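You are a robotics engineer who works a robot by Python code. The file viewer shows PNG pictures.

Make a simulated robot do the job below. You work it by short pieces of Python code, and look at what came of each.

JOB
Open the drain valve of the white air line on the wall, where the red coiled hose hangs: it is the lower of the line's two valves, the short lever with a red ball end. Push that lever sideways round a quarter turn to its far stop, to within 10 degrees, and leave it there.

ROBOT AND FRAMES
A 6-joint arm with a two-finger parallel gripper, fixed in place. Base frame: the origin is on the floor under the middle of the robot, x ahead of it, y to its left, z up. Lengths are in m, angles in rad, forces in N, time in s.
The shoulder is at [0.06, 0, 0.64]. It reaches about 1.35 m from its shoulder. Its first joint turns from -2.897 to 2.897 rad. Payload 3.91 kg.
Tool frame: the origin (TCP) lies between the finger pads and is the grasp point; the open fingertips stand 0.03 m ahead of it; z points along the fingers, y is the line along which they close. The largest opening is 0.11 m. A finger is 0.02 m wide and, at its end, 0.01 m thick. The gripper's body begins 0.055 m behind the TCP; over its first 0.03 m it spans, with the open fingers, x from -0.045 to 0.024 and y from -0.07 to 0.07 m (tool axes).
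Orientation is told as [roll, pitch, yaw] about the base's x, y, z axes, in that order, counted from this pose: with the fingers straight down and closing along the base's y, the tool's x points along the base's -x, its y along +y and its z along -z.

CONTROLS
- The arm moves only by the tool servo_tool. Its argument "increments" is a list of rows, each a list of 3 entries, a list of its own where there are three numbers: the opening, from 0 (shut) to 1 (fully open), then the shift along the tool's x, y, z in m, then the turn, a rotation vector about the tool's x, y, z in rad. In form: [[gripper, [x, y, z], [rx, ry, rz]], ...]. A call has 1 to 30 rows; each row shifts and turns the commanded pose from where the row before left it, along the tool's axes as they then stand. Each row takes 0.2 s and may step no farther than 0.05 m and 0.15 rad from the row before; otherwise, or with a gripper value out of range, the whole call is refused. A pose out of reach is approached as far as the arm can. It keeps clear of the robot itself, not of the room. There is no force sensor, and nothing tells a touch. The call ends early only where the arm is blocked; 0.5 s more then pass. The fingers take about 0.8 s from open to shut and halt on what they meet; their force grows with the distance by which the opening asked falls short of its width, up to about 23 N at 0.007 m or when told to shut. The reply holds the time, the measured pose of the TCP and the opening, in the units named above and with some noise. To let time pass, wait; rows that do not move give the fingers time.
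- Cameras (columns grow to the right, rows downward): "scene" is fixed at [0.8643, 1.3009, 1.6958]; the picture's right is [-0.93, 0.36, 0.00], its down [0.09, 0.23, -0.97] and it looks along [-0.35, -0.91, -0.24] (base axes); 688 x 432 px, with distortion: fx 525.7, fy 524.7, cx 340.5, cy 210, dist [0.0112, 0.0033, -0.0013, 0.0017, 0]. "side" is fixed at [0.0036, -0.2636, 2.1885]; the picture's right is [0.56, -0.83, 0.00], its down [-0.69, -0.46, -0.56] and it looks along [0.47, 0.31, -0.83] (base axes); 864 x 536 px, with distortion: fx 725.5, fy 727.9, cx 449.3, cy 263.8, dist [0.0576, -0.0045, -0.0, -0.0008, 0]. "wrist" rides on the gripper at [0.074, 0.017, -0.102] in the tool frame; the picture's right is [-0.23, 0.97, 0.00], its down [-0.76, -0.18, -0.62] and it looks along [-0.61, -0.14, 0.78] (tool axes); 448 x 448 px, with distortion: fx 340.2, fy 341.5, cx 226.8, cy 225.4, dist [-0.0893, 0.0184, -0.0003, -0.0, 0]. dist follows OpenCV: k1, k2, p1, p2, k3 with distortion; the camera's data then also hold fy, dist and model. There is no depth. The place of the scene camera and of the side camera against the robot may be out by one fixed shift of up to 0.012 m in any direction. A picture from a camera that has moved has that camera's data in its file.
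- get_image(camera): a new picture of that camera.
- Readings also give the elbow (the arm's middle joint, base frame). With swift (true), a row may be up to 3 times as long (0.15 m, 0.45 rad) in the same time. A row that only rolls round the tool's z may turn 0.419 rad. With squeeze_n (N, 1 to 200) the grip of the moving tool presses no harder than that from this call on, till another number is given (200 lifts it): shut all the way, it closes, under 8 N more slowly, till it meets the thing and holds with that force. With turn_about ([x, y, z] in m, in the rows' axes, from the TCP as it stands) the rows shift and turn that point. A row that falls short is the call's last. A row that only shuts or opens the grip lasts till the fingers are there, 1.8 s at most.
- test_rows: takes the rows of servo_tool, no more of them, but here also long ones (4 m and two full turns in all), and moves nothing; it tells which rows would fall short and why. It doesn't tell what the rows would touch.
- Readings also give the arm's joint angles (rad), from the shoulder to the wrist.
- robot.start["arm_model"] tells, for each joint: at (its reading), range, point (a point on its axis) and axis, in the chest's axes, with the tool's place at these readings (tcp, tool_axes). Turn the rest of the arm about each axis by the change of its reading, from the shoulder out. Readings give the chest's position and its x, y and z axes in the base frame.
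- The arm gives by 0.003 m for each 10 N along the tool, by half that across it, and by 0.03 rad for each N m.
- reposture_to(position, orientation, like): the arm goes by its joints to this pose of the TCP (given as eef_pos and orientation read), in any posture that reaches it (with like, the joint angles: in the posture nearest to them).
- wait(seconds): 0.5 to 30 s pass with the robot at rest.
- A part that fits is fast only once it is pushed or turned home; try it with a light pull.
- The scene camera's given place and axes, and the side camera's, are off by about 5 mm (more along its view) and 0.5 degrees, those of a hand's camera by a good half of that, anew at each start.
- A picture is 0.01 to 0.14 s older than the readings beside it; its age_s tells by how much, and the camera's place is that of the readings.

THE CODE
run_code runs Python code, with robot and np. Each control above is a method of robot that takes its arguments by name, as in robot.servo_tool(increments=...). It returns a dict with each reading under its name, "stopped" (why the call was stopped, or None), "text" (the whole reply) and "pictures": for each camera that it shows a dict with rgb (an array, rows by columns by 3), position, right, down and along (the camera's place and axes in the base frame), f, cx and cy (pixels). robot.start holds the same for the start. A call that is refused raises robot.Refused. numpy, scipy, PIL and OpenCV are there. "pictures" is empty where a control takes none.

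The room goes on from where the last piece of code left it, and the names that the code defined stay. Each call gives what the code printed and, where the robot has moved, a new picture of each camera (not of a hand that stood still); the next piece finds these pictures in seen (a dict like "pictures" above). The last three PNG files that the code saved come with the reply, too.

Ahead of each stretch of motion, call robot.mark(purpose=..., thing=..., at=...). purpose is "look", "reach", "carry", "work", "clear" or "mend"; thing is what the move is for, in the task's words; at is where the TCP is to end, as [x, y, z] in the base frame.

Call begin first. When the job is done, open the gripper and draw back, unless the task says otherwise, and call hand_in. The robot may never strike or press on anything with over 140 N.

Request:
begin()

```text
The code runs in /workdir/runs/start0.
t: 0.0
eef_pos: [0.6901, 0.3913, 1.1179]
orientation: [0.001, 0.0, 0.0]
gripper_width: 0.11
joint angles: [-0.559, 0.271, 0.0, 1.15, 0.0, 1.716, 0.557]
elbow: [0.2311, 0.1063, 1.1993]
chest position: [0.062, 0.0011, 0.6394]
chest axes: [[1.0, 0.0, -0.0038], [0.0, 1.0, -0.0018], [0.0038, 0.0018, 1.0]]
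at 0 s; pictures: scene, wrist, side
```

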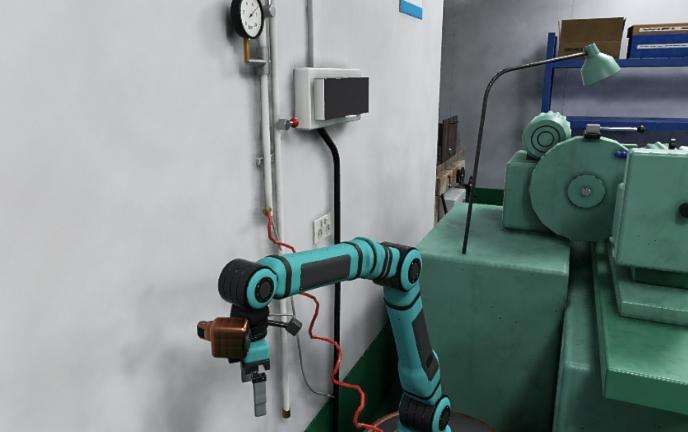

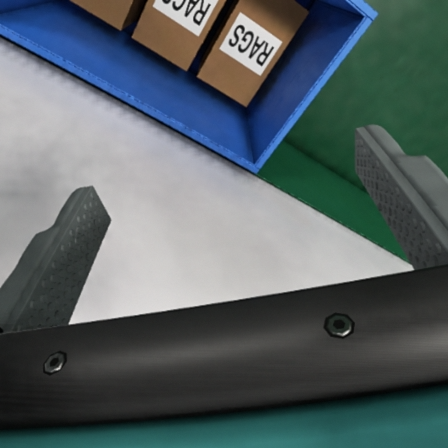

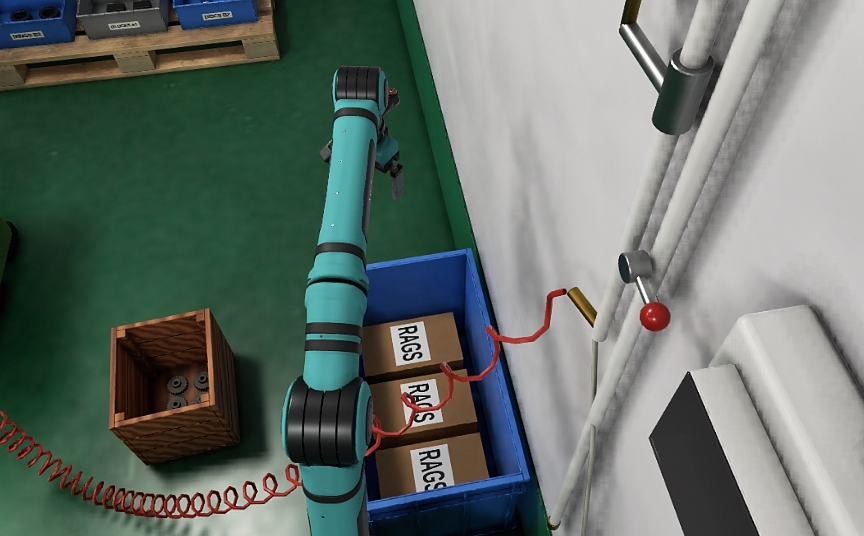

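```python
from PIL import Image
import cv2
S=robot.start
print({k:v for k,v in S.items() if k not in('pictures',)})
for k,p in S['pictures'].items():
    print(k,{a:b for a,b in p.items() if a!='rgb'})
def crop(p,box,s,name):
    im=Image.fromarray(p['rgb']).crop(box)
    im=im.resize((im.width*s,im.height*s),Image.BICUBIC); im.save(name)
crop(S['pictures']['scene'],(220,0,380,240),5,'a.png')
crop(S['pictures']['side'],(580,200,720,360),7,'b.png')
crop(S['pictures']['scene'],(260,100,320,150),16,'c.png')
```

```text
{'stopped': None, 'text': 't: 0.0\neef_pos: [0.6901, 0.3913, 1.1179]\norientation: [0.001, 0.0, 0.0]\ngripper_width: 0.11\njoint angles: [-0.559, 0.271, 0.0, 1.15, 0.0, 1.716, 0.557]\nelbow: [0.2311, 0.1063, 1.1993]\nchest position: [0.062, 0.0011, 0.6394]\nchest axes: [[1.0, 0.0, -0.0038], [0.0, 1.0, -0.0018], [0.0038, 0.0018, 1.0]]', 't': 0.0, 'eef_pos': [0.6901, 0.3913, 1.1179], 'orientation': [0.001, 0.0, 0.0], 'gripper_width': 0.11, 'joint angles': [-0.559, 0.271, 0.0, 1.15, 0.0, 1.716, 0.557], 'elbow': [0.2311, 0.1063, 1.1993], 'chest position': [0.062, 0.0011, 0.6394], 'chest axes': [[1.0, 0.0, -0.0038], [0.0, 1.0, -0.0018], [0.0038, 0.0018, 1.0]], 'arm_model': {'at': [-0.55763, 0.26983, 0.0, 1.15035, 0.00035, 1.71636, 0.55711], 'range': [[-2.86234, 2.86234], [-1.46608, 2.05949], [0.0, 0.0], [0.03491, 2.56563], [-2.86234, 2.86234], [-2.00713, 2.00713], [-3.00197, 3.00197]], 'point': [[-0.0018, -0.0009, -0.1493], [-0.0024, -0.0011, 0.0007], [0.0372, 0.0237, 0.1723], [0.1674, 0.1051, 0.5606], [0.3081, 0.1929, 0.6332], [0.6201, 0.3875, 0.6906], [0.6206, 0.3879, 0.6206]], 'axis': [[0.0038, 0.0018, -1.0], [-0.5292, 0.8485, -0.0005], [0.0, 0.0, 0.0], [-0.5292, 0.8485, -0.0005], [0.8383, 0.523, 0.1541], [-0.5293, 0.8484, -0.0001], [0.0079, 0.0047, -1.0]], 'slides':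 [False, False, False, False, False, False, False], 'tcp': [0.6217, 0.3885, 0.4856], 'tool_axes': [[-1.0, -0.0007, -0.0079], [-0.0007, 1.0, 0.0047], [0.0079, 0.0047, -1.0]]}}
scene {'position': array([0.8643, 1.3009, 1.6958]), 'right': array([-0.9331,  0.3597,  0.    ]), 'down': array([ 0.0873,  0.2264, -0.9701]), 'along': array([-0.349 , -0.9052, -0.2427]), 'f': 525.7, 'cx': 340.5, 'cy': 210.0, 'fy': 524.7, 'dist': array([ 0.0112,  0.0033, -0.0013,  0.0017,  0.    ]), 'model': 'radial', 'age_s': 0.072}
wrist {'position': array([0.6166, 0.4102, 1.221 ]), 'right': array([2.253e-01, 9.743e-01, 5.000e-04]), 'down': array([ 0.762 , -0.1766,  0.623 ]), 'along': array([ 0.6071, -0.1399, -0.7822]), 'f': 340.2, 'cx': 226.8, 'cy': 225.4, 'fy': 341.5, 'dist': array([-0.0893,  0.0184, -0.0003, -0.    ,  0.    ]), 'model': 'radial', 'age_s': 0.051}
side {'position': array([ 0.0036, -0.2636,  2.1885]), 'right': array([ 0.5587, -0.8294,  0.    ]), 'down': array([-0.6858, -0.462 , -0.5624]), 'along': array([ 0.4664,  0.3142, -0.8269]), 'f': 725.5, 'cx': 449.3, 'cy': 263.8, 'fy': 727.9, 'dist': array([ 0.0576, -0.0045, -0.    , -0.0008,  0.    ]), 'model': 'radial', 'age_s': 0.085}
at 0 s; pictures: a.png, b.png, c.png
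```

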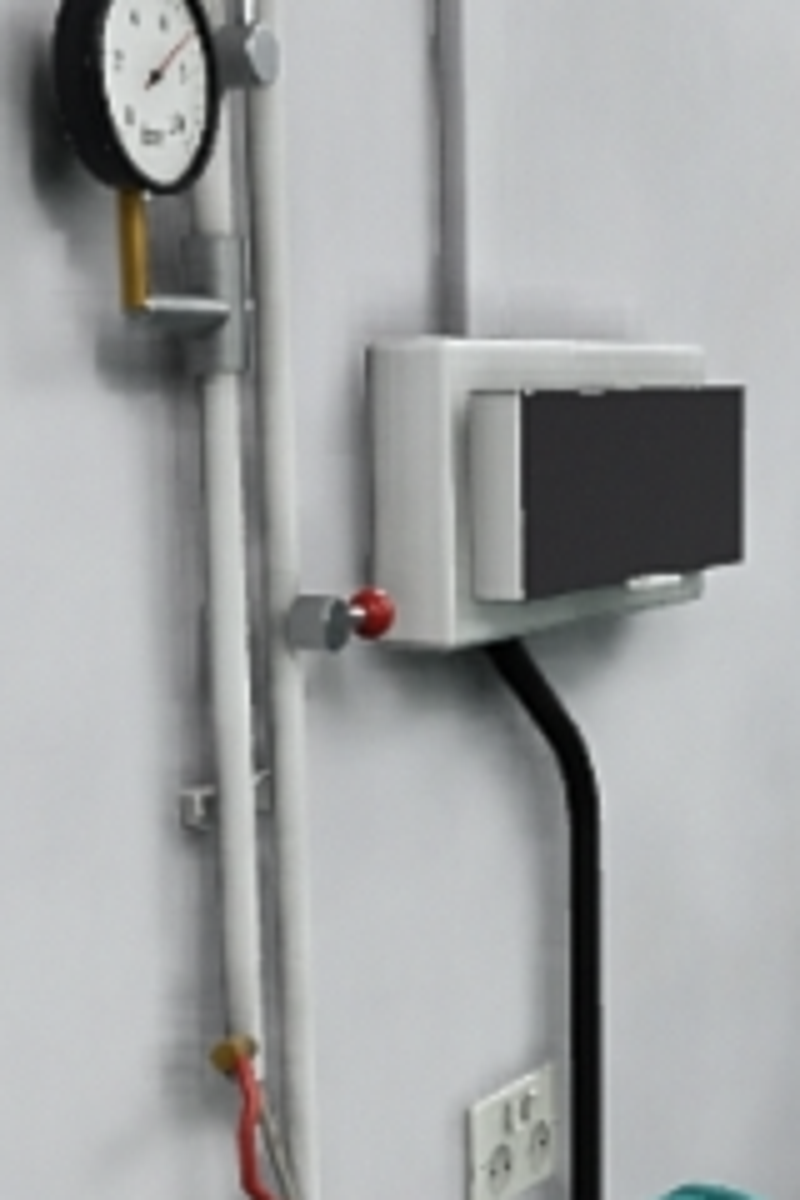

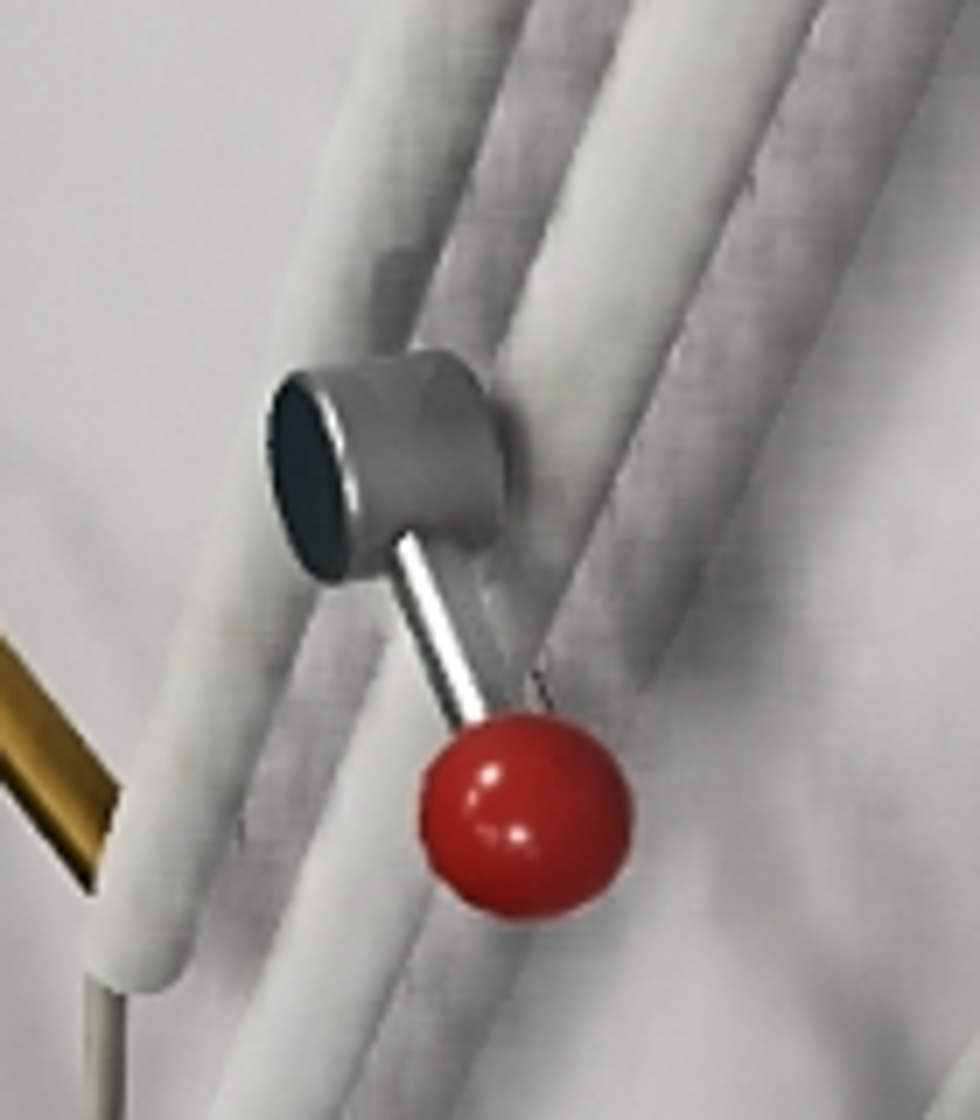

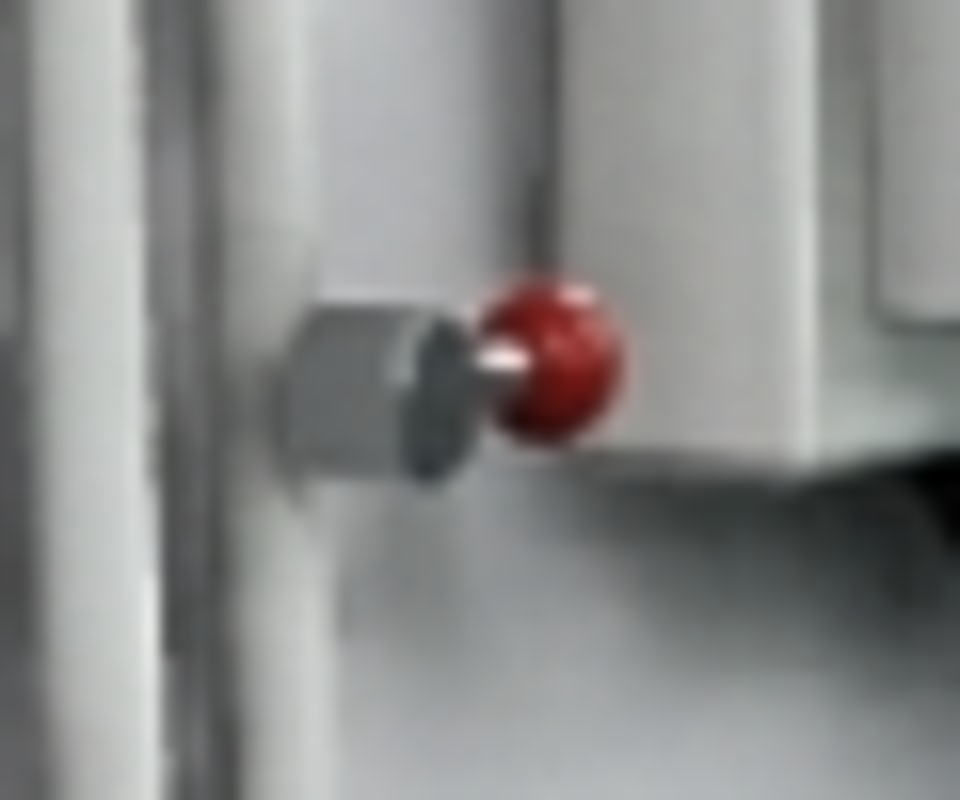

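```python
def ray(p,u,v):
    K=np.array([[p['f'],0,p['cx']],[0,p.get('fy',p['f']),p['cy']],[0,0,1]])
    x,y=cv2.undistortPoints(np.array([[[u,v]]],float),K,np.array(p['dist']))[0,0]
    d=x*np.array(p['right'])+y*np.array(p['down'])+np.array(p['along'])
    return np.array(p['position']),d/np.linalg.norm(d)
def tri(*rs):
    A=np.zeros((3,3));b=np.zeros(3)
    for o,d in rs:
        M=np.eye(3)-np.outer(d,d);A+=M;b+=M@o
    X=np.linalg.solve(A,b)
    return X,[round(float(np.linalg.norm((X-o)-d*((X-o)@d))),4) for o,d in rs]
def proj(p,X):
    X=np.atleast_2d(X)-np.array(p['position'])
    R=np.array([p['right'],p['down'],p['along']])
    K=np.array([[p['f'],0,p['cx']],[0,p.get('fy',p['f']),p['cy']],[0,0,1]])
    return cv2.projectPoints((X@R.T).astype(float),np.zeros(3),np.zeros(3),K,np.array(p['dist']))[0][:,0]
sc=S['pictures']['scene'];sd=S['pictures']['side']
def c_(x,y): return (260+x/16-.5,100+y/16-.5)
def b_(x,y): return (580+x/7-.5,200+y/7-.5)
def a_(x,y): return (220+x/5-.5,y/5-.5)
print('ball',tri(ray(sc,*c_(545,362)),ray(sd,*b_(526,816))))
print('hubface',tri(ray(sc,*c_(442,398)),ray(sd,*b_(310,478))))
print('hubback',tri(ray(sc,*c_(315,392)),ray(sd,*b_(462,446))))
print('elbow gauge',tri(ray(sc,*a_(135,307)),ray(sd,626,28)))
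print('brass tip',tri(ray(sc,*a_(236,1055)),ray(sd,571,292)))
print('pipe bottom',tri(ray(sc,286.5,415),ray(sd,552,524)))
crop(sd,(560,0,864,300),4,'a.png')
crop(sd,(560,280,864,536),4,'b.png')
crop(sc,(220,0,300,80),12,'c.png')
```

```text
ball (array([ 0.42033488, -0.23069827,  1.56727773]), [0.0042, 0.0042])
hubface (array([ 0.45513588, -0.17969705,  1.56602264]), [0.0034, 0.0034])
hubback (array([ 0.47380901, -0.19579165,  1.56590831]), [0.0042, 0.0042])
elbow gauge (array([ 0.58531877, -0.0791835 ,  1.73601152]), [0.004, 0.004])
brass tip (array([ 0.5417385 , -0.10594737,  1.33597452]), [0.002, 0.002])
pipe bottom (array([ 0.47455621, -0.21185454,  0.5931225 ]), [0.002, 0.002])
at 0 s; pictures: a.png, b.png, c.png
```

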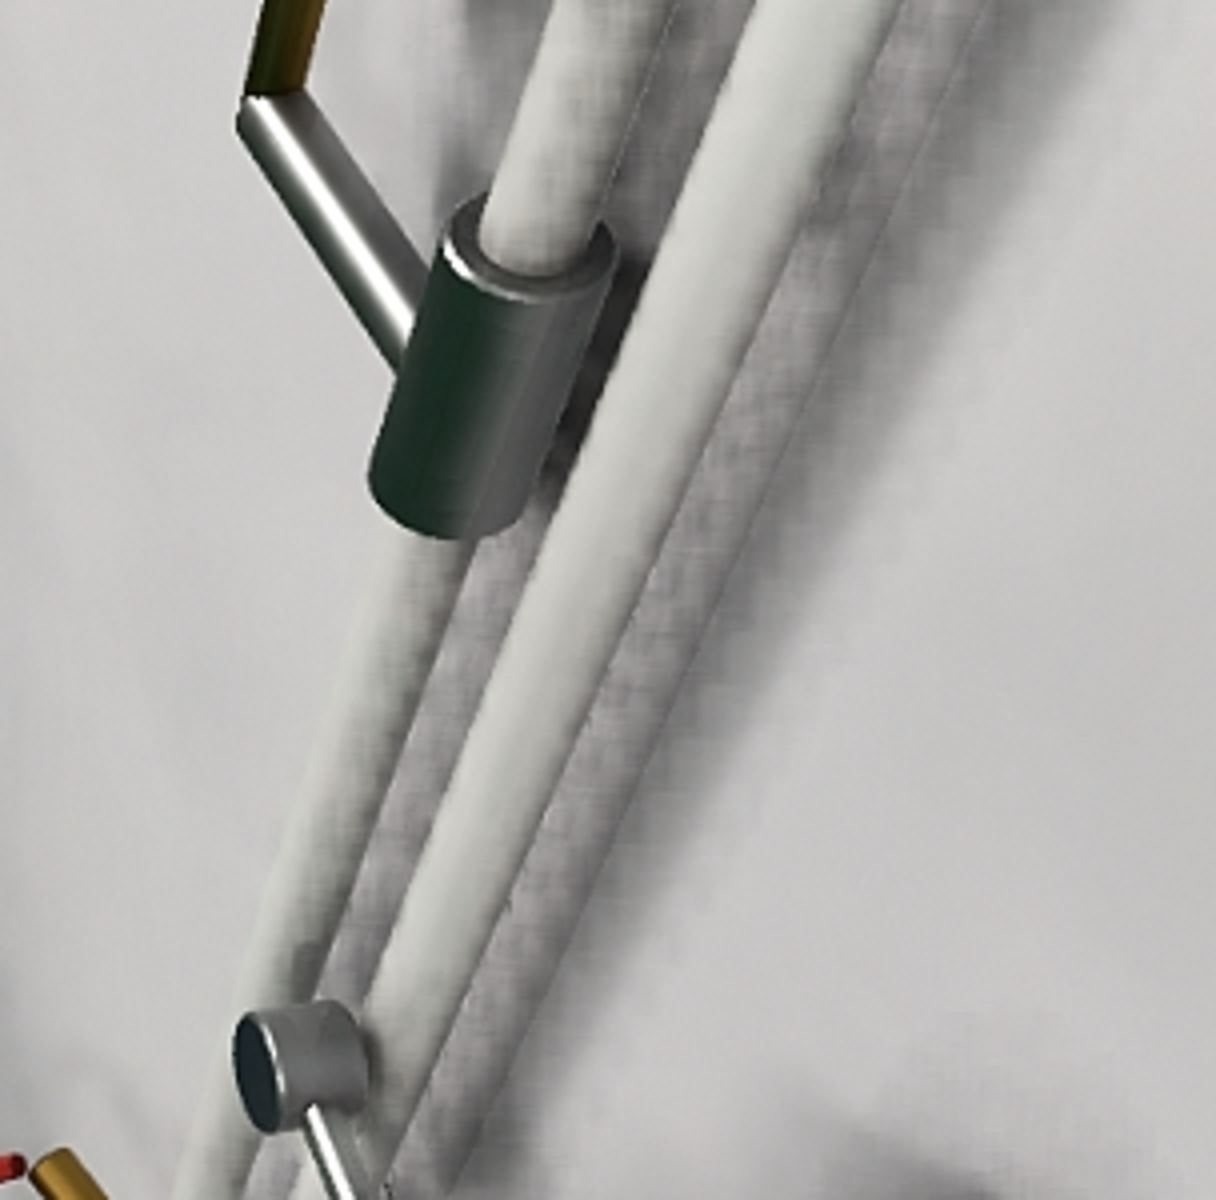

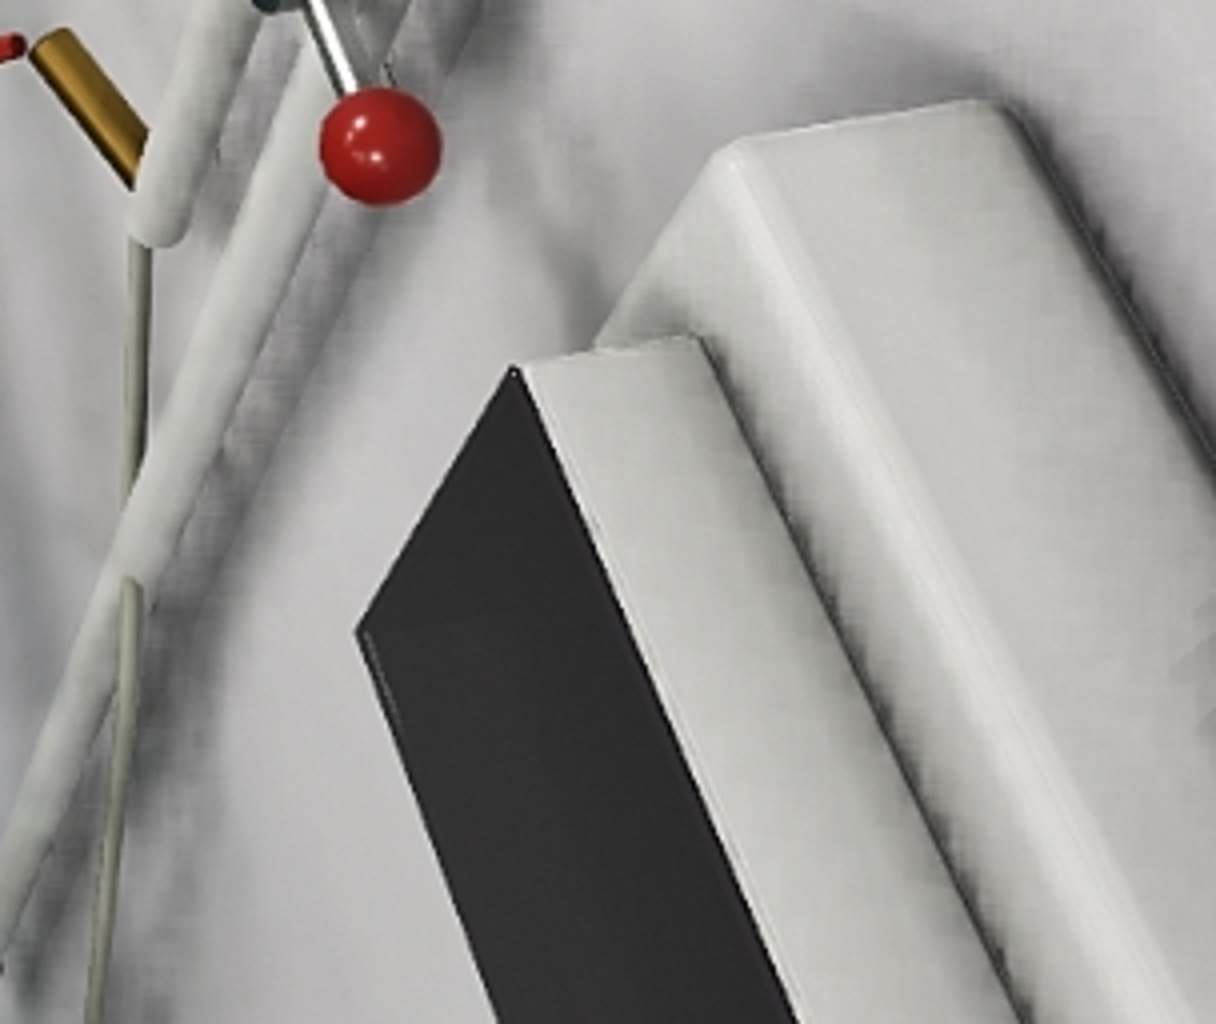

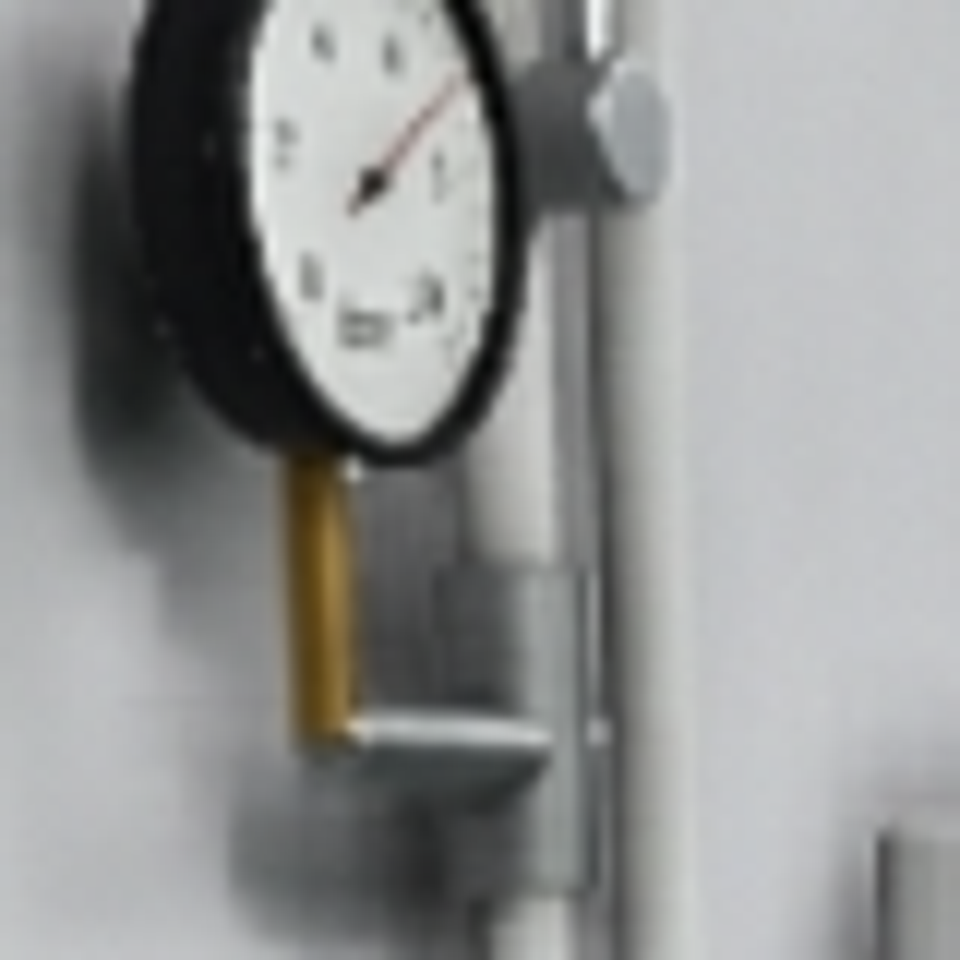

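```python
def bb(x,y): return (560+x/4-.5,280+y/4-.5)
def aa(x,y): return (560+x/4-.5,y/4-.5)
P={}
P['cover top near']=tri(ray(sc,*a_(522,388)),ray(sd,*bb(514,368)))
P['cover bot near']=tri(ray(sc,*a_(525,600)),ray(sd,*bb(356,632)))
P['cover top back']=tri(ray(sc,*a_(472,391)),ray(sd,*bb(700,337)))
P['box top front']=tri(ray(sc,*a_(445,340)),ray(sd,*bb(730,147)))
P['box top wall']=tri(ray(sc,*a_(368,342)),ray(sd,*bb(1000,98)))
for k,v in P.items(): print(k,v)
def onz(r,z): o,d=r; return o+d*(z-o[2])/d[2]
z=P['cover top near'][0][2]
A=onz(ray(sd,*bb(514,368)),z);B=onz(ray(sd,*bb(797,1020)),z);print(A,B,np.degrees(np.arctan2(*(A-B)[1::-1])))
z=P['cover bot near'][0][2]
A=onz(ray(sd,*bb(356,632)),z);B=onz(ray(sd,*bb(497,1020)),z);print(A,B,np.degrees(np.arctan2(*(A-B)[1::-1])))
# wall/floor line & stripe
for z in (0,):
    A=onz(ray(sd,398,0),z);B=onz(ray(sd,455,245),z);print(A,B,np.degrees(np.arctan2(*(A-B)[1::-1])))
A=onz(ray(sd,413,0),0.6);B=onz(ray(sd,548,520),0.6);print(A,B,np.degrees(np.arctan2(*(A-B)[1::-1])))
crop(sc,(180,230,460,432),4,'a.png')
crop(sd,(290,50,450,230),6,'b.png')
crop(sc,(380,0,688,432),3,'c.png')
```

```text
cover top near (array([ 0.3055082 , -0.2785764 ,  1.69741041]), [0.0053, 0.0053])
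cover bot near (array([ 0.30386106, -0.27932219,  1.56848614]), [0.0054, 0.0054])
cover top back (array([ 0.33059221, -0.30409673,  1.69598162]), [0.0043, 0.0043])
box top front (array([ 0.35137464, -0.29189475,  1.72576064]), [0.0047, 0.0047])
box top wall (array([ 0.38986736, -0.32862733,  1.72469103]), [0.0048, 0.0048])
[ 0.29961431 -0.27700168  1.69741041] [ 0.21764685 -0.3601073   1.69741041] 45.395045588098
[ 0.29823283 -0.27748965  1.56848614] [ 0.23936467 -0.33572052  1.56848614] 44.68818012708767
[2.36460442 1.62289981 0.        ] [1.31960109 0.59742909 0.        ] 44.45949457606834
[1.74664464 1.06258813 0.6       ] [ 0.47295813 -0.20028744  0.6       ] 44.75580411860812
at 0 s; pictures: a.png, b.png, c.png
```

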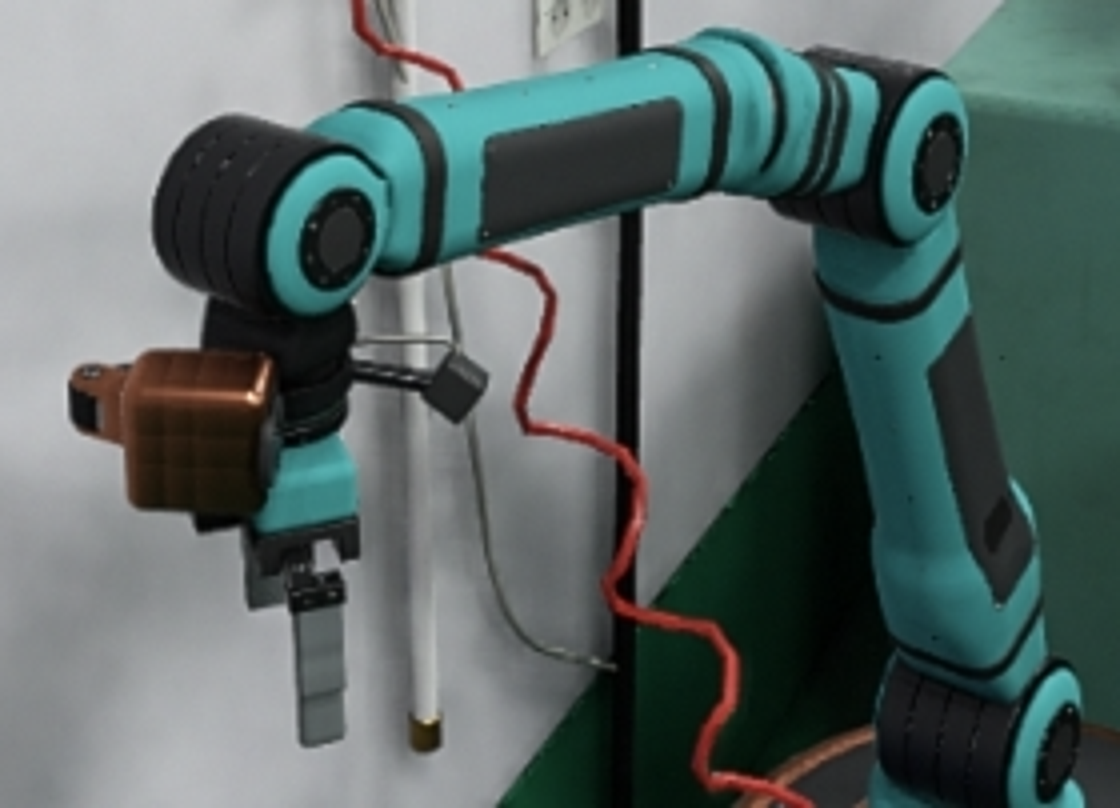

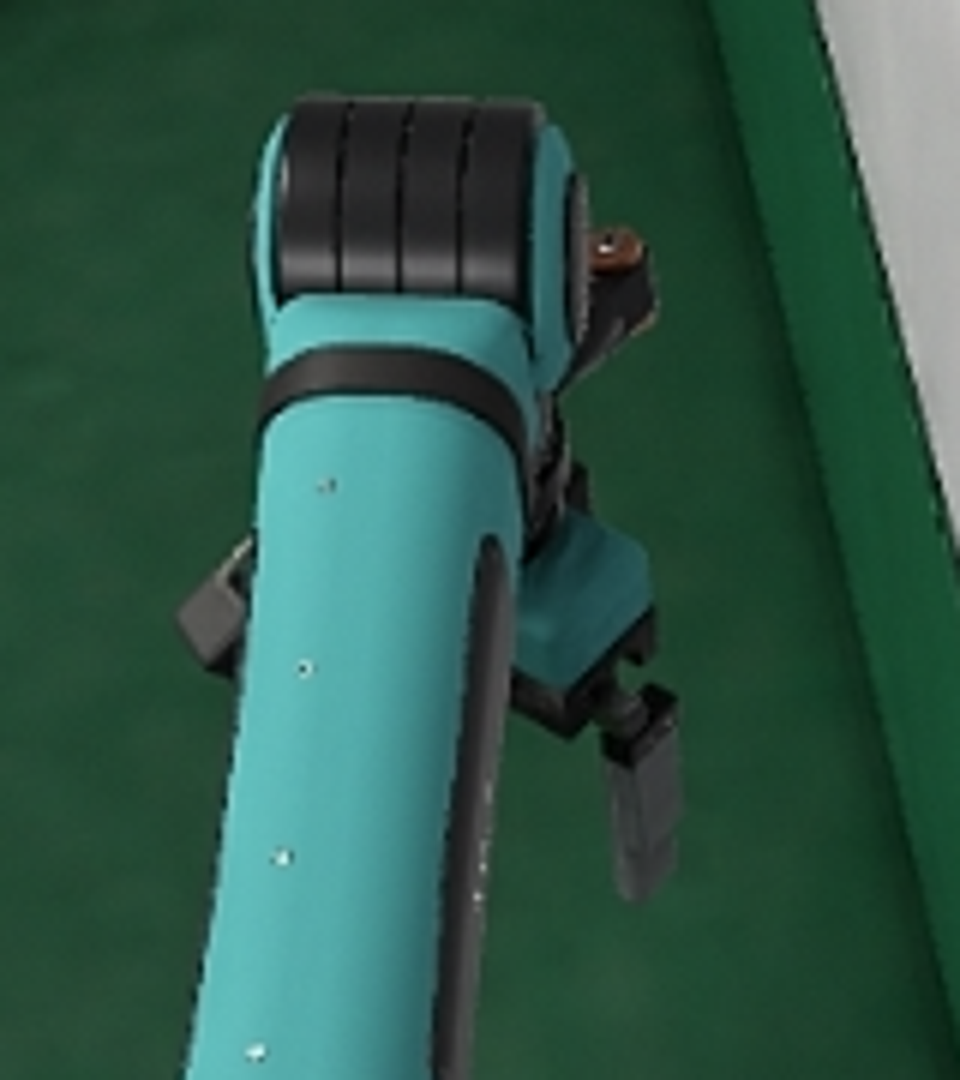

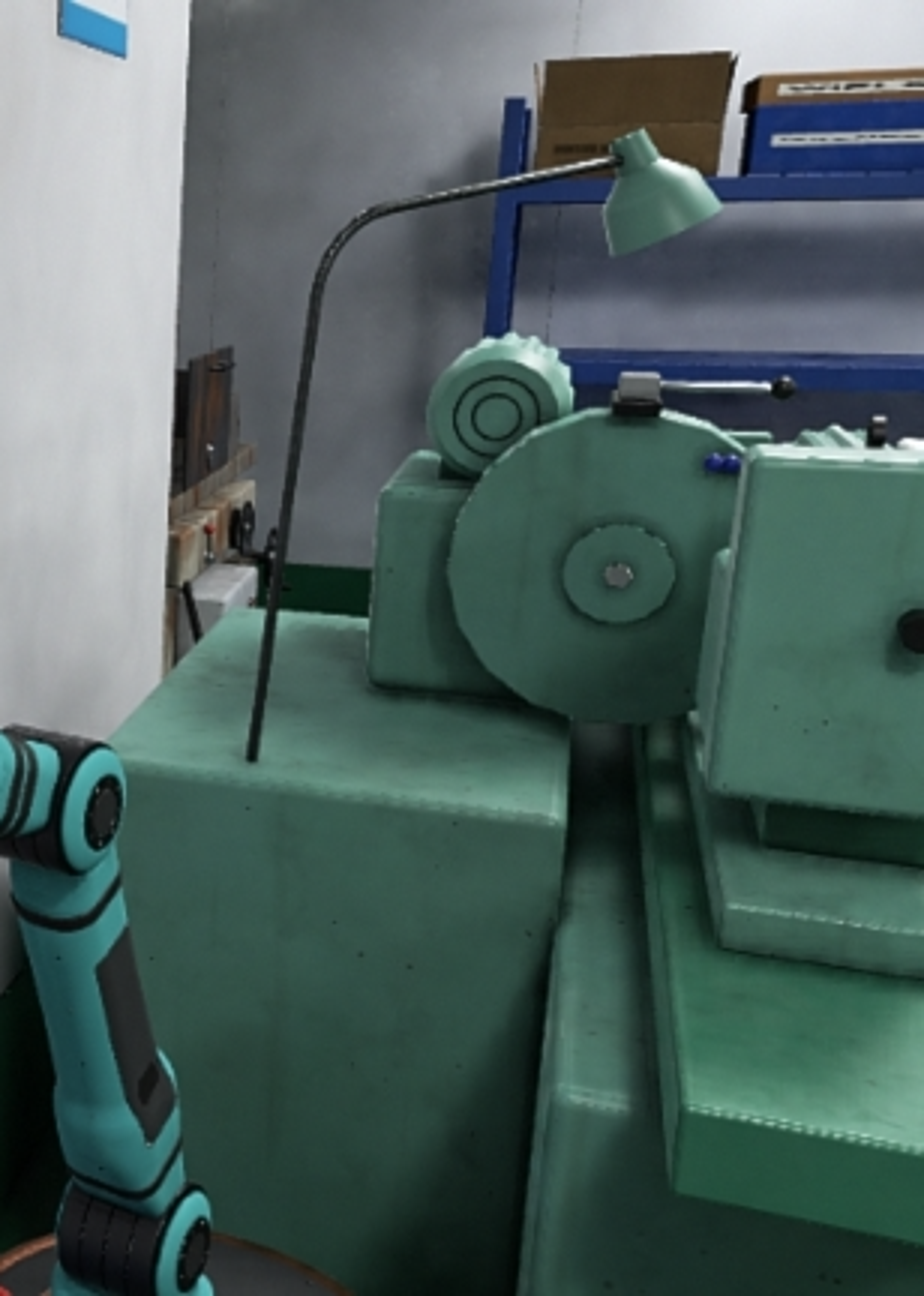

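```python
from scipy.spatial.transform import Rotation as Ro
from scipy.optimize import least_squares
th=np.radians(44.8); T=np.array([np.cos(th),np.sin(th),0]); N=np.array([-np.sin(th),np.cos(th),0]); Z=np.array([0,0,1.])
def W(X): X=np.array(X); return np.round(np.stack([X@T,X@N+0.508,X@Z],-1),4)
R0=np.diag([-1.,1,-1])
def pose(r): return np.array(r['eef_pos']),Ro.from_euler('xyz',r['orientation']).as_matrix()@R0
am=S['arm_model']; CP=np.array(S['chest position']); CA=np.array(S['chest axes']).T
def fk(q):
    R=np.eye(3);p=np.zeros(3);pts=[]
    for i in range(7):
        a=np.array(am['axis'][i]);o=np.array(am['point'][i]);pts.append(CP+CA@(R@o+p))
        if np.linalg.norm(a)<.5: continue
        Ri=Ro.from_rotvec(a/np.linalg.norm(a)*(q[i]-am['at'][i])).as_matrix()
        p=p+R@(o-Ri@o);R=R@Ri
    return CP+CA@(R@np.array(am['tcp'])+p),CA@R@np.array(am['tool_axes']).T,np.array(pts)
def ik(p,R,q0):
    def f(x):
        a,b,_=fk(np.insert(x,2,0));return np.r_[a-p,Ro.from_matrix(b@R.T).as_rotvec()*.3]
    return np.insert(least_squares(f,np.delete(q0,2)).x,2,0)
def rows_from(p,R,way):
    out=[]
    for g,p1,R1 in way:
        out.append([float(g),(R.T@(p1-p)).tolist(),Ro.from_matrix(R.T@R1).as_rotvec().tolist()]);p,R=p1,R1
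    return out
ball=np.array([0.4203,-0.2307,1.567]); hub=ball+0.061*T
Rg=np.stack([-T,-Z,-N],1)
p0,Rs=pose(S)
pre=ball+0.09*N
rv=Ro.from_matrix(Rs.T@Rg).as_rotvec();print(np.linalg.norm(rv))
n=26
v=np.minimum(np.minimum(np.arange(n)+.6,n-np.arange(n)-.4)/4,1);u=np.cumsum(v)/v.sum()
c1=p0+np.array([-0.12,-0.12,0.22]); c2=pre+0.07*N+0.12*T-0.02*Z
way=[]
for x in u:
    p=(1-x)**3*p0+3*x*(1-x)**2*c1+3*x*x*(1-x)*c2+x**3*pre
    way.append((1+(0.040/0.11-1)*x,p,Rs@Ro.from_rotvec(rv*x).as_matrix()))
q=np.array(am['at'])
for g,p,R in way:
    q=ik(p,R,q);_,_,pts=fk(q)
    print(np.round(q,2),'tcp',W(p),'elb',W(pts[3]),'copper',W(p+R@[-.13,0,-.12]))
rows=rows_from(p0,Rs,way)
print(max(np.linalg.norm(r[1]) for r in rows),max(np.linalg.norm(r[2]) for r in rows))
print(robot.test_rows(increments=rows)['text'])
for a in (-90,-45,0,45,80,90):
    Ra=Ro.from_rotvec(N*np.radians(a)).as_matrix()
    print(a,np.round(ik(hub+Ra@(ball-hub)+.022*N,Ra@Rg,q),2),W(hub+Ra@(ball-hub)))
for a,b in (((273,241),(545,330)),((293,250),(497,340)),((318,303),(447,368)),((311,336),(443,402)),((340,350),(406,398))):
    X,e=tri(ray(sc,*a),ray(sd,*b));print('hose',W(X),e)
```

```text
1.717390224767316
[-0.56  0.27  0.    1.14 -0.01  1.73  0.55] tcp [0.7619 0.2994 1.1224] elb [0.2423 0.4202 1.1982] copper [0.855  0.2093 1.2429]
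[-0.56  0.26  0.    1.14 -0.04  1.75  0.54] tcp [0.7525 0.2992 1.1342] elb [0.2368 0.4225 1.2004] copper [0.8478 0.2134 1.2561]
[-0.57  0.25  0.    1.12 -0.09  1.78  0.52] tcp [0.7364 0.2985 1.1535] elb [0.2275 0.426  1.2038] copper [0.8355 0.2198 1.2771]
[-0.58  0.22  0.    1.11 -0.15  1.83  0.48] tcp [0.713  0.2969 1.1799] elb [0.2137 0.4307 1.2084] copper [0.8169 0.2282 1.3055]
[-0.59  0.19  0.    1.1  -0.23  1.88  0.44] tcp [0.6854 0.2942 1.2089] elb [0.1972 0.4356 1.2134] copper [0.7945 0.2368 1.3358]
[-0.6   0.16  0.    1.09 -0.31  1.92  0.38] tcp [0.6564 0.2905 1.2376] elb [0.1795 0.4402 1.2181] copper [0.7705 0.2448 1.3648]
[-0.6   0.13  0.    1.09 -0.39  1.95  0.32] tcp [0.6262 0.2861 1.2656] elb [0.1607 0.4445 1.2225] copper [0.7449 0.252  1.3923]
[-0.61  0.09  0.    1.09 -0.48  1.98  0.25] tcp [0.595  0.2808 1.2931] elb [0.1408 0.4486 1.2263] copper [0.7179 0.2585 1.4184]
[-0.61  0.06  0.    1.09 -0.56  2.    0.17] tcp [0.5631 0.2748 1.3198] elb [0.1201 0.4525 1.2295] copper [0.6899 0.2642 1.4427]
[-0.61  0.02  0.    1.09 -0.65  2.01  0.09] tcp [0.5306 0.2681 1.3457] elb [0.0985 0.4563 1.232 ] copper [0.6608 0.2692 1.4654]
[-0.61 -0.02  0.    1.1  -0.73  2.01  0.01] tcp [0.4977 0.2609 1.3707] elb [0.0763 0.4601 1.2338] copper [0.6311 0.2734 1.4863]
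[-0.61 -0.06  0.    1.11 -0.82  2.   -0.07] tcp [0.4648 0.2531 1.3946] elb [0.0536 0.464  1.2346] copper [0.6007 0.2769 1.5053]
[-0.6  -0.1   0.    1.12 -0.89  1.98 -0.16] tcp [0.4319 0.2448 1.4175] elb [0.0306 0.4682 1.2346] copper [0.57   0.2796 1.5224]
[-0.59 -0.14  0.    1.13 -0.96  1.94 -0.24] tcp [0.3993 0.2361 1.4391] elb [0.0074 0.4729 1.2337] copper [0.5391 0.2815 1.5375]
[-0.57 -0.18  0.    1.15 -1.02  1.9  -0.32] tcp [0.3673 0.227  1.4594] elb [-0.0157  0.4784  1.2318] copper [0.5083 0.2827 1.5505]
[-0.55 -0.22  0.    1.16 -1.07  1.85 -0.39] tcp [0.3359 0.2176 1.4782] elb [-0.0383  0.4852  1.229 ] copper [0.4777 0.283  1.5615]
[-0.52 -0.26  0.    1.18 -1.11  1.78 -0.46] tcp [0.3056 0.208  1.4956] elb [-0.0602  0.4938  1.2252] copper [0.4476 0.2826 1.5703]
[-0.48 -0.3   0.    1.2  -1.14  1.7  -0.53] tcp [0.2763 0.1982 1.5114] elb [-0.0807  0.5049  1.2206] copper [0.4181 0.2814 1.5769]
[-0.42 -0.33  0.    1.22 -1.15  1.61 -0.59] tcp [0.2485 0.1883 1.5254] elb [-0.0991  0.5193  1.2152] copper [0.3895 0.2794 1.5812]
[-0.35 -0.37  0.    1.25 -1.15  1.51 -0.65] tcp [0.2222 0.1783 1.5377] elb [-0.1142  0.5379  1.2093] copper [0.362  0.2767 1.5832]
[-0.26 -0.41  0.    1.28 -1.12  1.38 -0.71] tcp [0.1978 0.1684 1.548 ] elb [-0.1242  0.5613  1.203 ] copper [0.3359 0.2732 1.583 ]
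[-0.15 -0.44  0.    1.31 -1.07  1.24 -0.77] tcp [0.1753 0.1585 1.5564] elb [-0.1272  0.5896  1.1965] copper [0.3113 0.2691 1.5803]
[-0.03 -0.46  0.    1.34 -1.    1.11 -0.84] tcp [0.157  0.1497 1.5621] elb [-0.122   0.6181  1.191 ] copper [0.2907 0.2647 1.5759]
[ 0.06 -0.48  0.    1.36 -0.94  1.   -0.89] tcp [0.145  0.1434 1.5652] elb [-0.1132  0.6394  1.1872] copper [0.2767 0.2613 1.5715]
[ 0.12 -0.49  0.    1.37 -0.89  0.93 -0.92] tcp [0.1381 0.1396 1.5666] elb [-0.1057  0.6522  1.1851] copper [0.2686 0.259  1.5683]
[ 0.14 -0.49  0.    1.38 -0.87  0.91 -0.94] tcp [0.1357 0.1381 1.567 ] elb [-0.1026  0.6569  1.1843] copper [0.2657 0.2581 1.567 ]
0.042084976702953955 0.0773599200345641
every row is in reach
-90 [ 0.11 -0.44  0.    1.49 -1.02  0.83  0.84] [0.1967 0.0481 1.506 ]
-45 [ 0.26 -0.45  0.    1.46 -0.83  0.75 -0.11] [0.1535 0.0481 1.5239]
0 [ 0.33 -0.42  0.    1.34 -0.68  0.77 -1.04] [0.1357 0.0481 1.567 ]
45 [ 0.26 -0.35  0.    1.2  -0.72  0.87 -1.84] [0.1535 0.0481 1.6101]
80 [ 0.14 -0.3   0.    1.12 -0.83  0.95 -2.39] [0.1861 0.0481 1.6271]
90 [ 0.11 -0.29  0.    1.11 -0.87  0.96 -2.55] [0.1967 0.0481 1.628 ]
hose [0.3083 0.0739 1.2466] [0.0079, 0.0079]
hose [0.3139 0.1431 1.2308] [0.0095, 0.0095]
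hose [0.3405 0.2221 1.1006] [0.0001, 0.0001]
hose [0.3364 0.2158 0.994 ] [0.0172, 0.0172]
hose [0.3541 0.2941 0.9817] [0.0001, 0.0001]
at 0 s; pictures: scene, wrist, side
```

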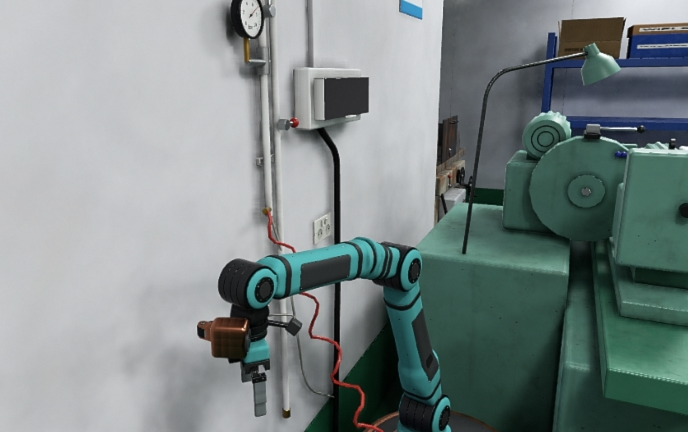

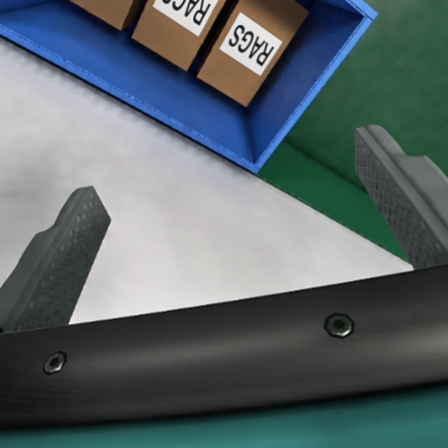

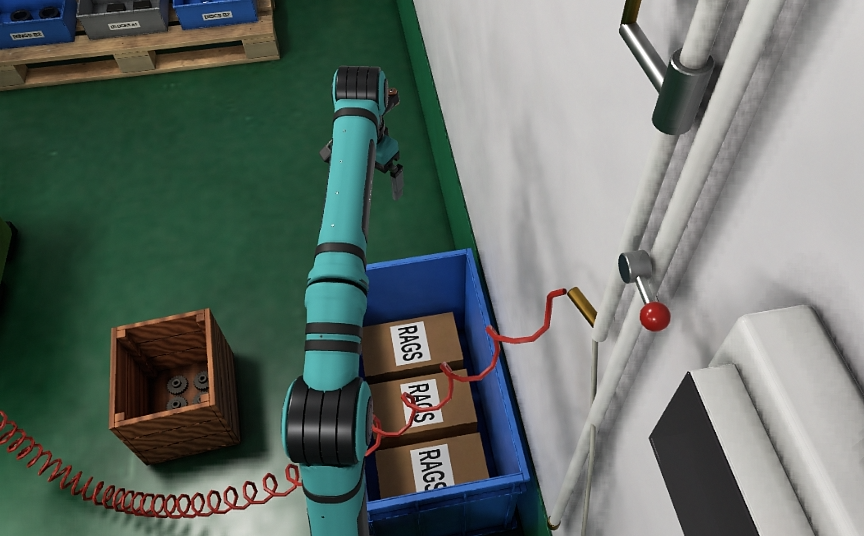

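```python
def avg(cam,k=6):
    ps=[robot.get_image(camera=cam)['pictures'][cam] for _ in range(k)]
    p=dict(ps[-1]);p['rgb']=np.mean([x['rgb'] for x in ps],0).round().astype(np.uint8);return p
sc0=avg('scene');sd0=avg('side')
robot.mark(purpose='reach',thing='drain valve lever with the red ball end',at=pre.tolist())
r=robot.servo_tool(increments=rows);print(r['text'])
cp,cR=way[-1][1],way[-1][2]
p,R=pose(r);print(p-cp,Ro.from_matrix(cR.T@R).as_rotvec())
```

```text
t: 5.8
eef_pos: [0.3561, -0.1673, 1.5663]
orientation: [-1.573, 0.002, 0.786]
gripper_width: 0.0399
joint angles: [0.148, -0.496, 0.0, 1.379, -0.864, 0.899, -0.941]
elbow: [-0.1783, 0.0366, 1.184]
joints allow a turn about the tool's z of: [3.84, -1.92]
chest position: [0.0602, 0.0008, 0.6394]
chest axes: [[1.0, 0.0, -0.0002], [0.0, 1.0, -0.0001], [0.0002, 0.0001, 1.0]]
[-0.00078292 -0.00046137 -0.0007    ] [ 0.00220776 -0.0040947  -0.00199549]
at 6 s; pictures: scene, wrist, side
```

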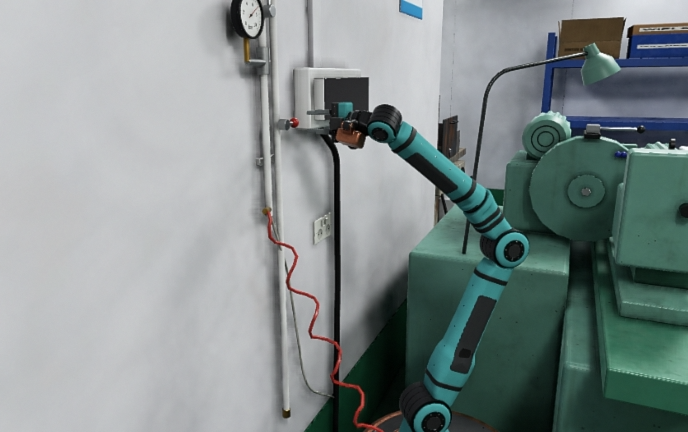

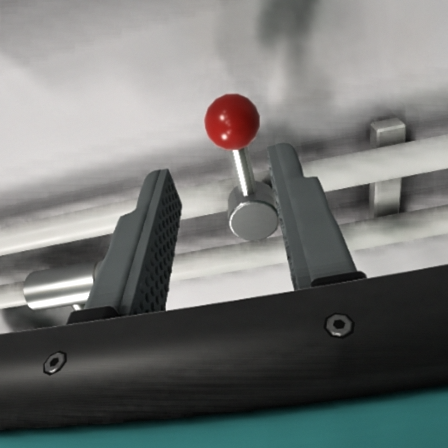

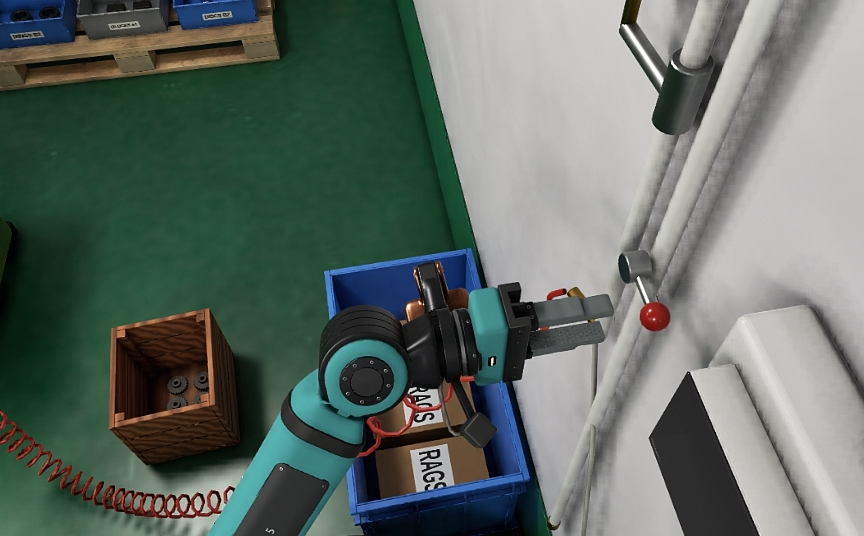

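```python
w1=avg('wrist');sc1=avg('scene');sd1=avg('side')
p1,R1=pose(r)
def draw(p,box,s,name,pts):
    im=np.array(Image.fromarray(p['rgb']).crop(box).resize(((box[2]-box[0])*s,(box[3]-box[1])*s),Image.BICUBIC))
    for u,v in proj(p,np.array(pts)):
        cv2.circle(im,(int((u+.5-box[0])*s),int((v+.5-box[1])*s)),3,(255,255,0),-1)
    Image.fromarray(im).save(name)
def tips(p,R,w): return [p+R@[x,y*w/2,.03] for x in(-.01,.01) for y in(-1,1)]
pts=tips(p1,R1,.04)+[ball,hub+.012*N]
draw(w1,(120,70,360,290),5,'a.png',pts);draw(sd1,(520,230,690,370),7,'b.png',pts);draw(sc1,(265,95,345,150),14,'c.png',pts)
def ballfit(p,guess,rad):
    im=p['rgb'].astype(float);red=im[...,0]-.5*(im[...,1]+im[...,2])
    from scipy.ndimage import map_coordinates as mc
    E=[]
    for a in np.linspace(0,2*np.pi,72,endpoint=False):
        rr=np.arange(rad*.6,rad*1.5,.1);x=guess[0]+rr*np.cos(a);y=guess[1]+rr*np.sin(a)
        vals=mc(red,[y,x],order=1);g=np.gradient(vals);from scipy.ndimage import gaussian_filter1d as gf
        g=gf(g,5);i=g.argmin()
        if vals[:i].max(initial=0)>35:E.append(ray(p,x[i],y[i])[1])
    E=np.array(E);d0=ray(p,*guess)[1]
    def f(x):
        d=x[:3]/np.linalg.norm(x[:3]);return np.r_[(np.arccos(E@d)-x[3])*p['f'],np.linalg.norm(x[:3])-1]
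    x=least_squares(f,np.r_[d0,rad/p['f']],loss='soft_l1',f_scale=.3).x
    return np.array(p['position']),x[:3]/np.linalg.norm(x[:3]),x[3]
bw=ballfit(w1,(232,121),27);bs=ballfit(sd1,(654.5,316),15);bc=ballfit(sc1,(293.5,122),5)
for nm,rs in (('w+side',(bw,bs)),('w+scene',(bw,bc)),('side+scene',(bs,bc)),('all',(bw,bs,bc))):
    X,e=tri(*[x[:2] for x in rs]);print(nm,W(X),e,'tool',np.round(R1.T@(X-p1),4),'radii',[round(np.linalg.norm(X-x[0])*np.sin(x[2]),4) for x in rs])
```

```text
w+side [0.1344 0.051  1.5642] [0.0002, 0.0002] tool [0.0008 0.0023 0.0874] radii [np.float64(0.0155), np.float64(0.0144)]
w+scene [0.1365 0.0445 1.5672] [0.0026, 0.0026] tool [-0.0014 -0.0007  0.0939] radii [np.float64(0.016), np.float64(0.0131)]
side+scene [0.1355 0.0483 1.5677] [0.0043, 0.0043] tool [-0.0003 -0.0012  0.0901] radii [np.float64(0.0144), np.float64(0.013)]
all [0.1357 0.0479 1.5662] [0.0018, 0.0039, 0.0049] tool [-0.0005  0.0003  0.0905] radii [np.float64(0.0158), np.float64(0.0144), np.float64(0.0131)]
at 6 s; pictures: a.png, b.png, c.png
```

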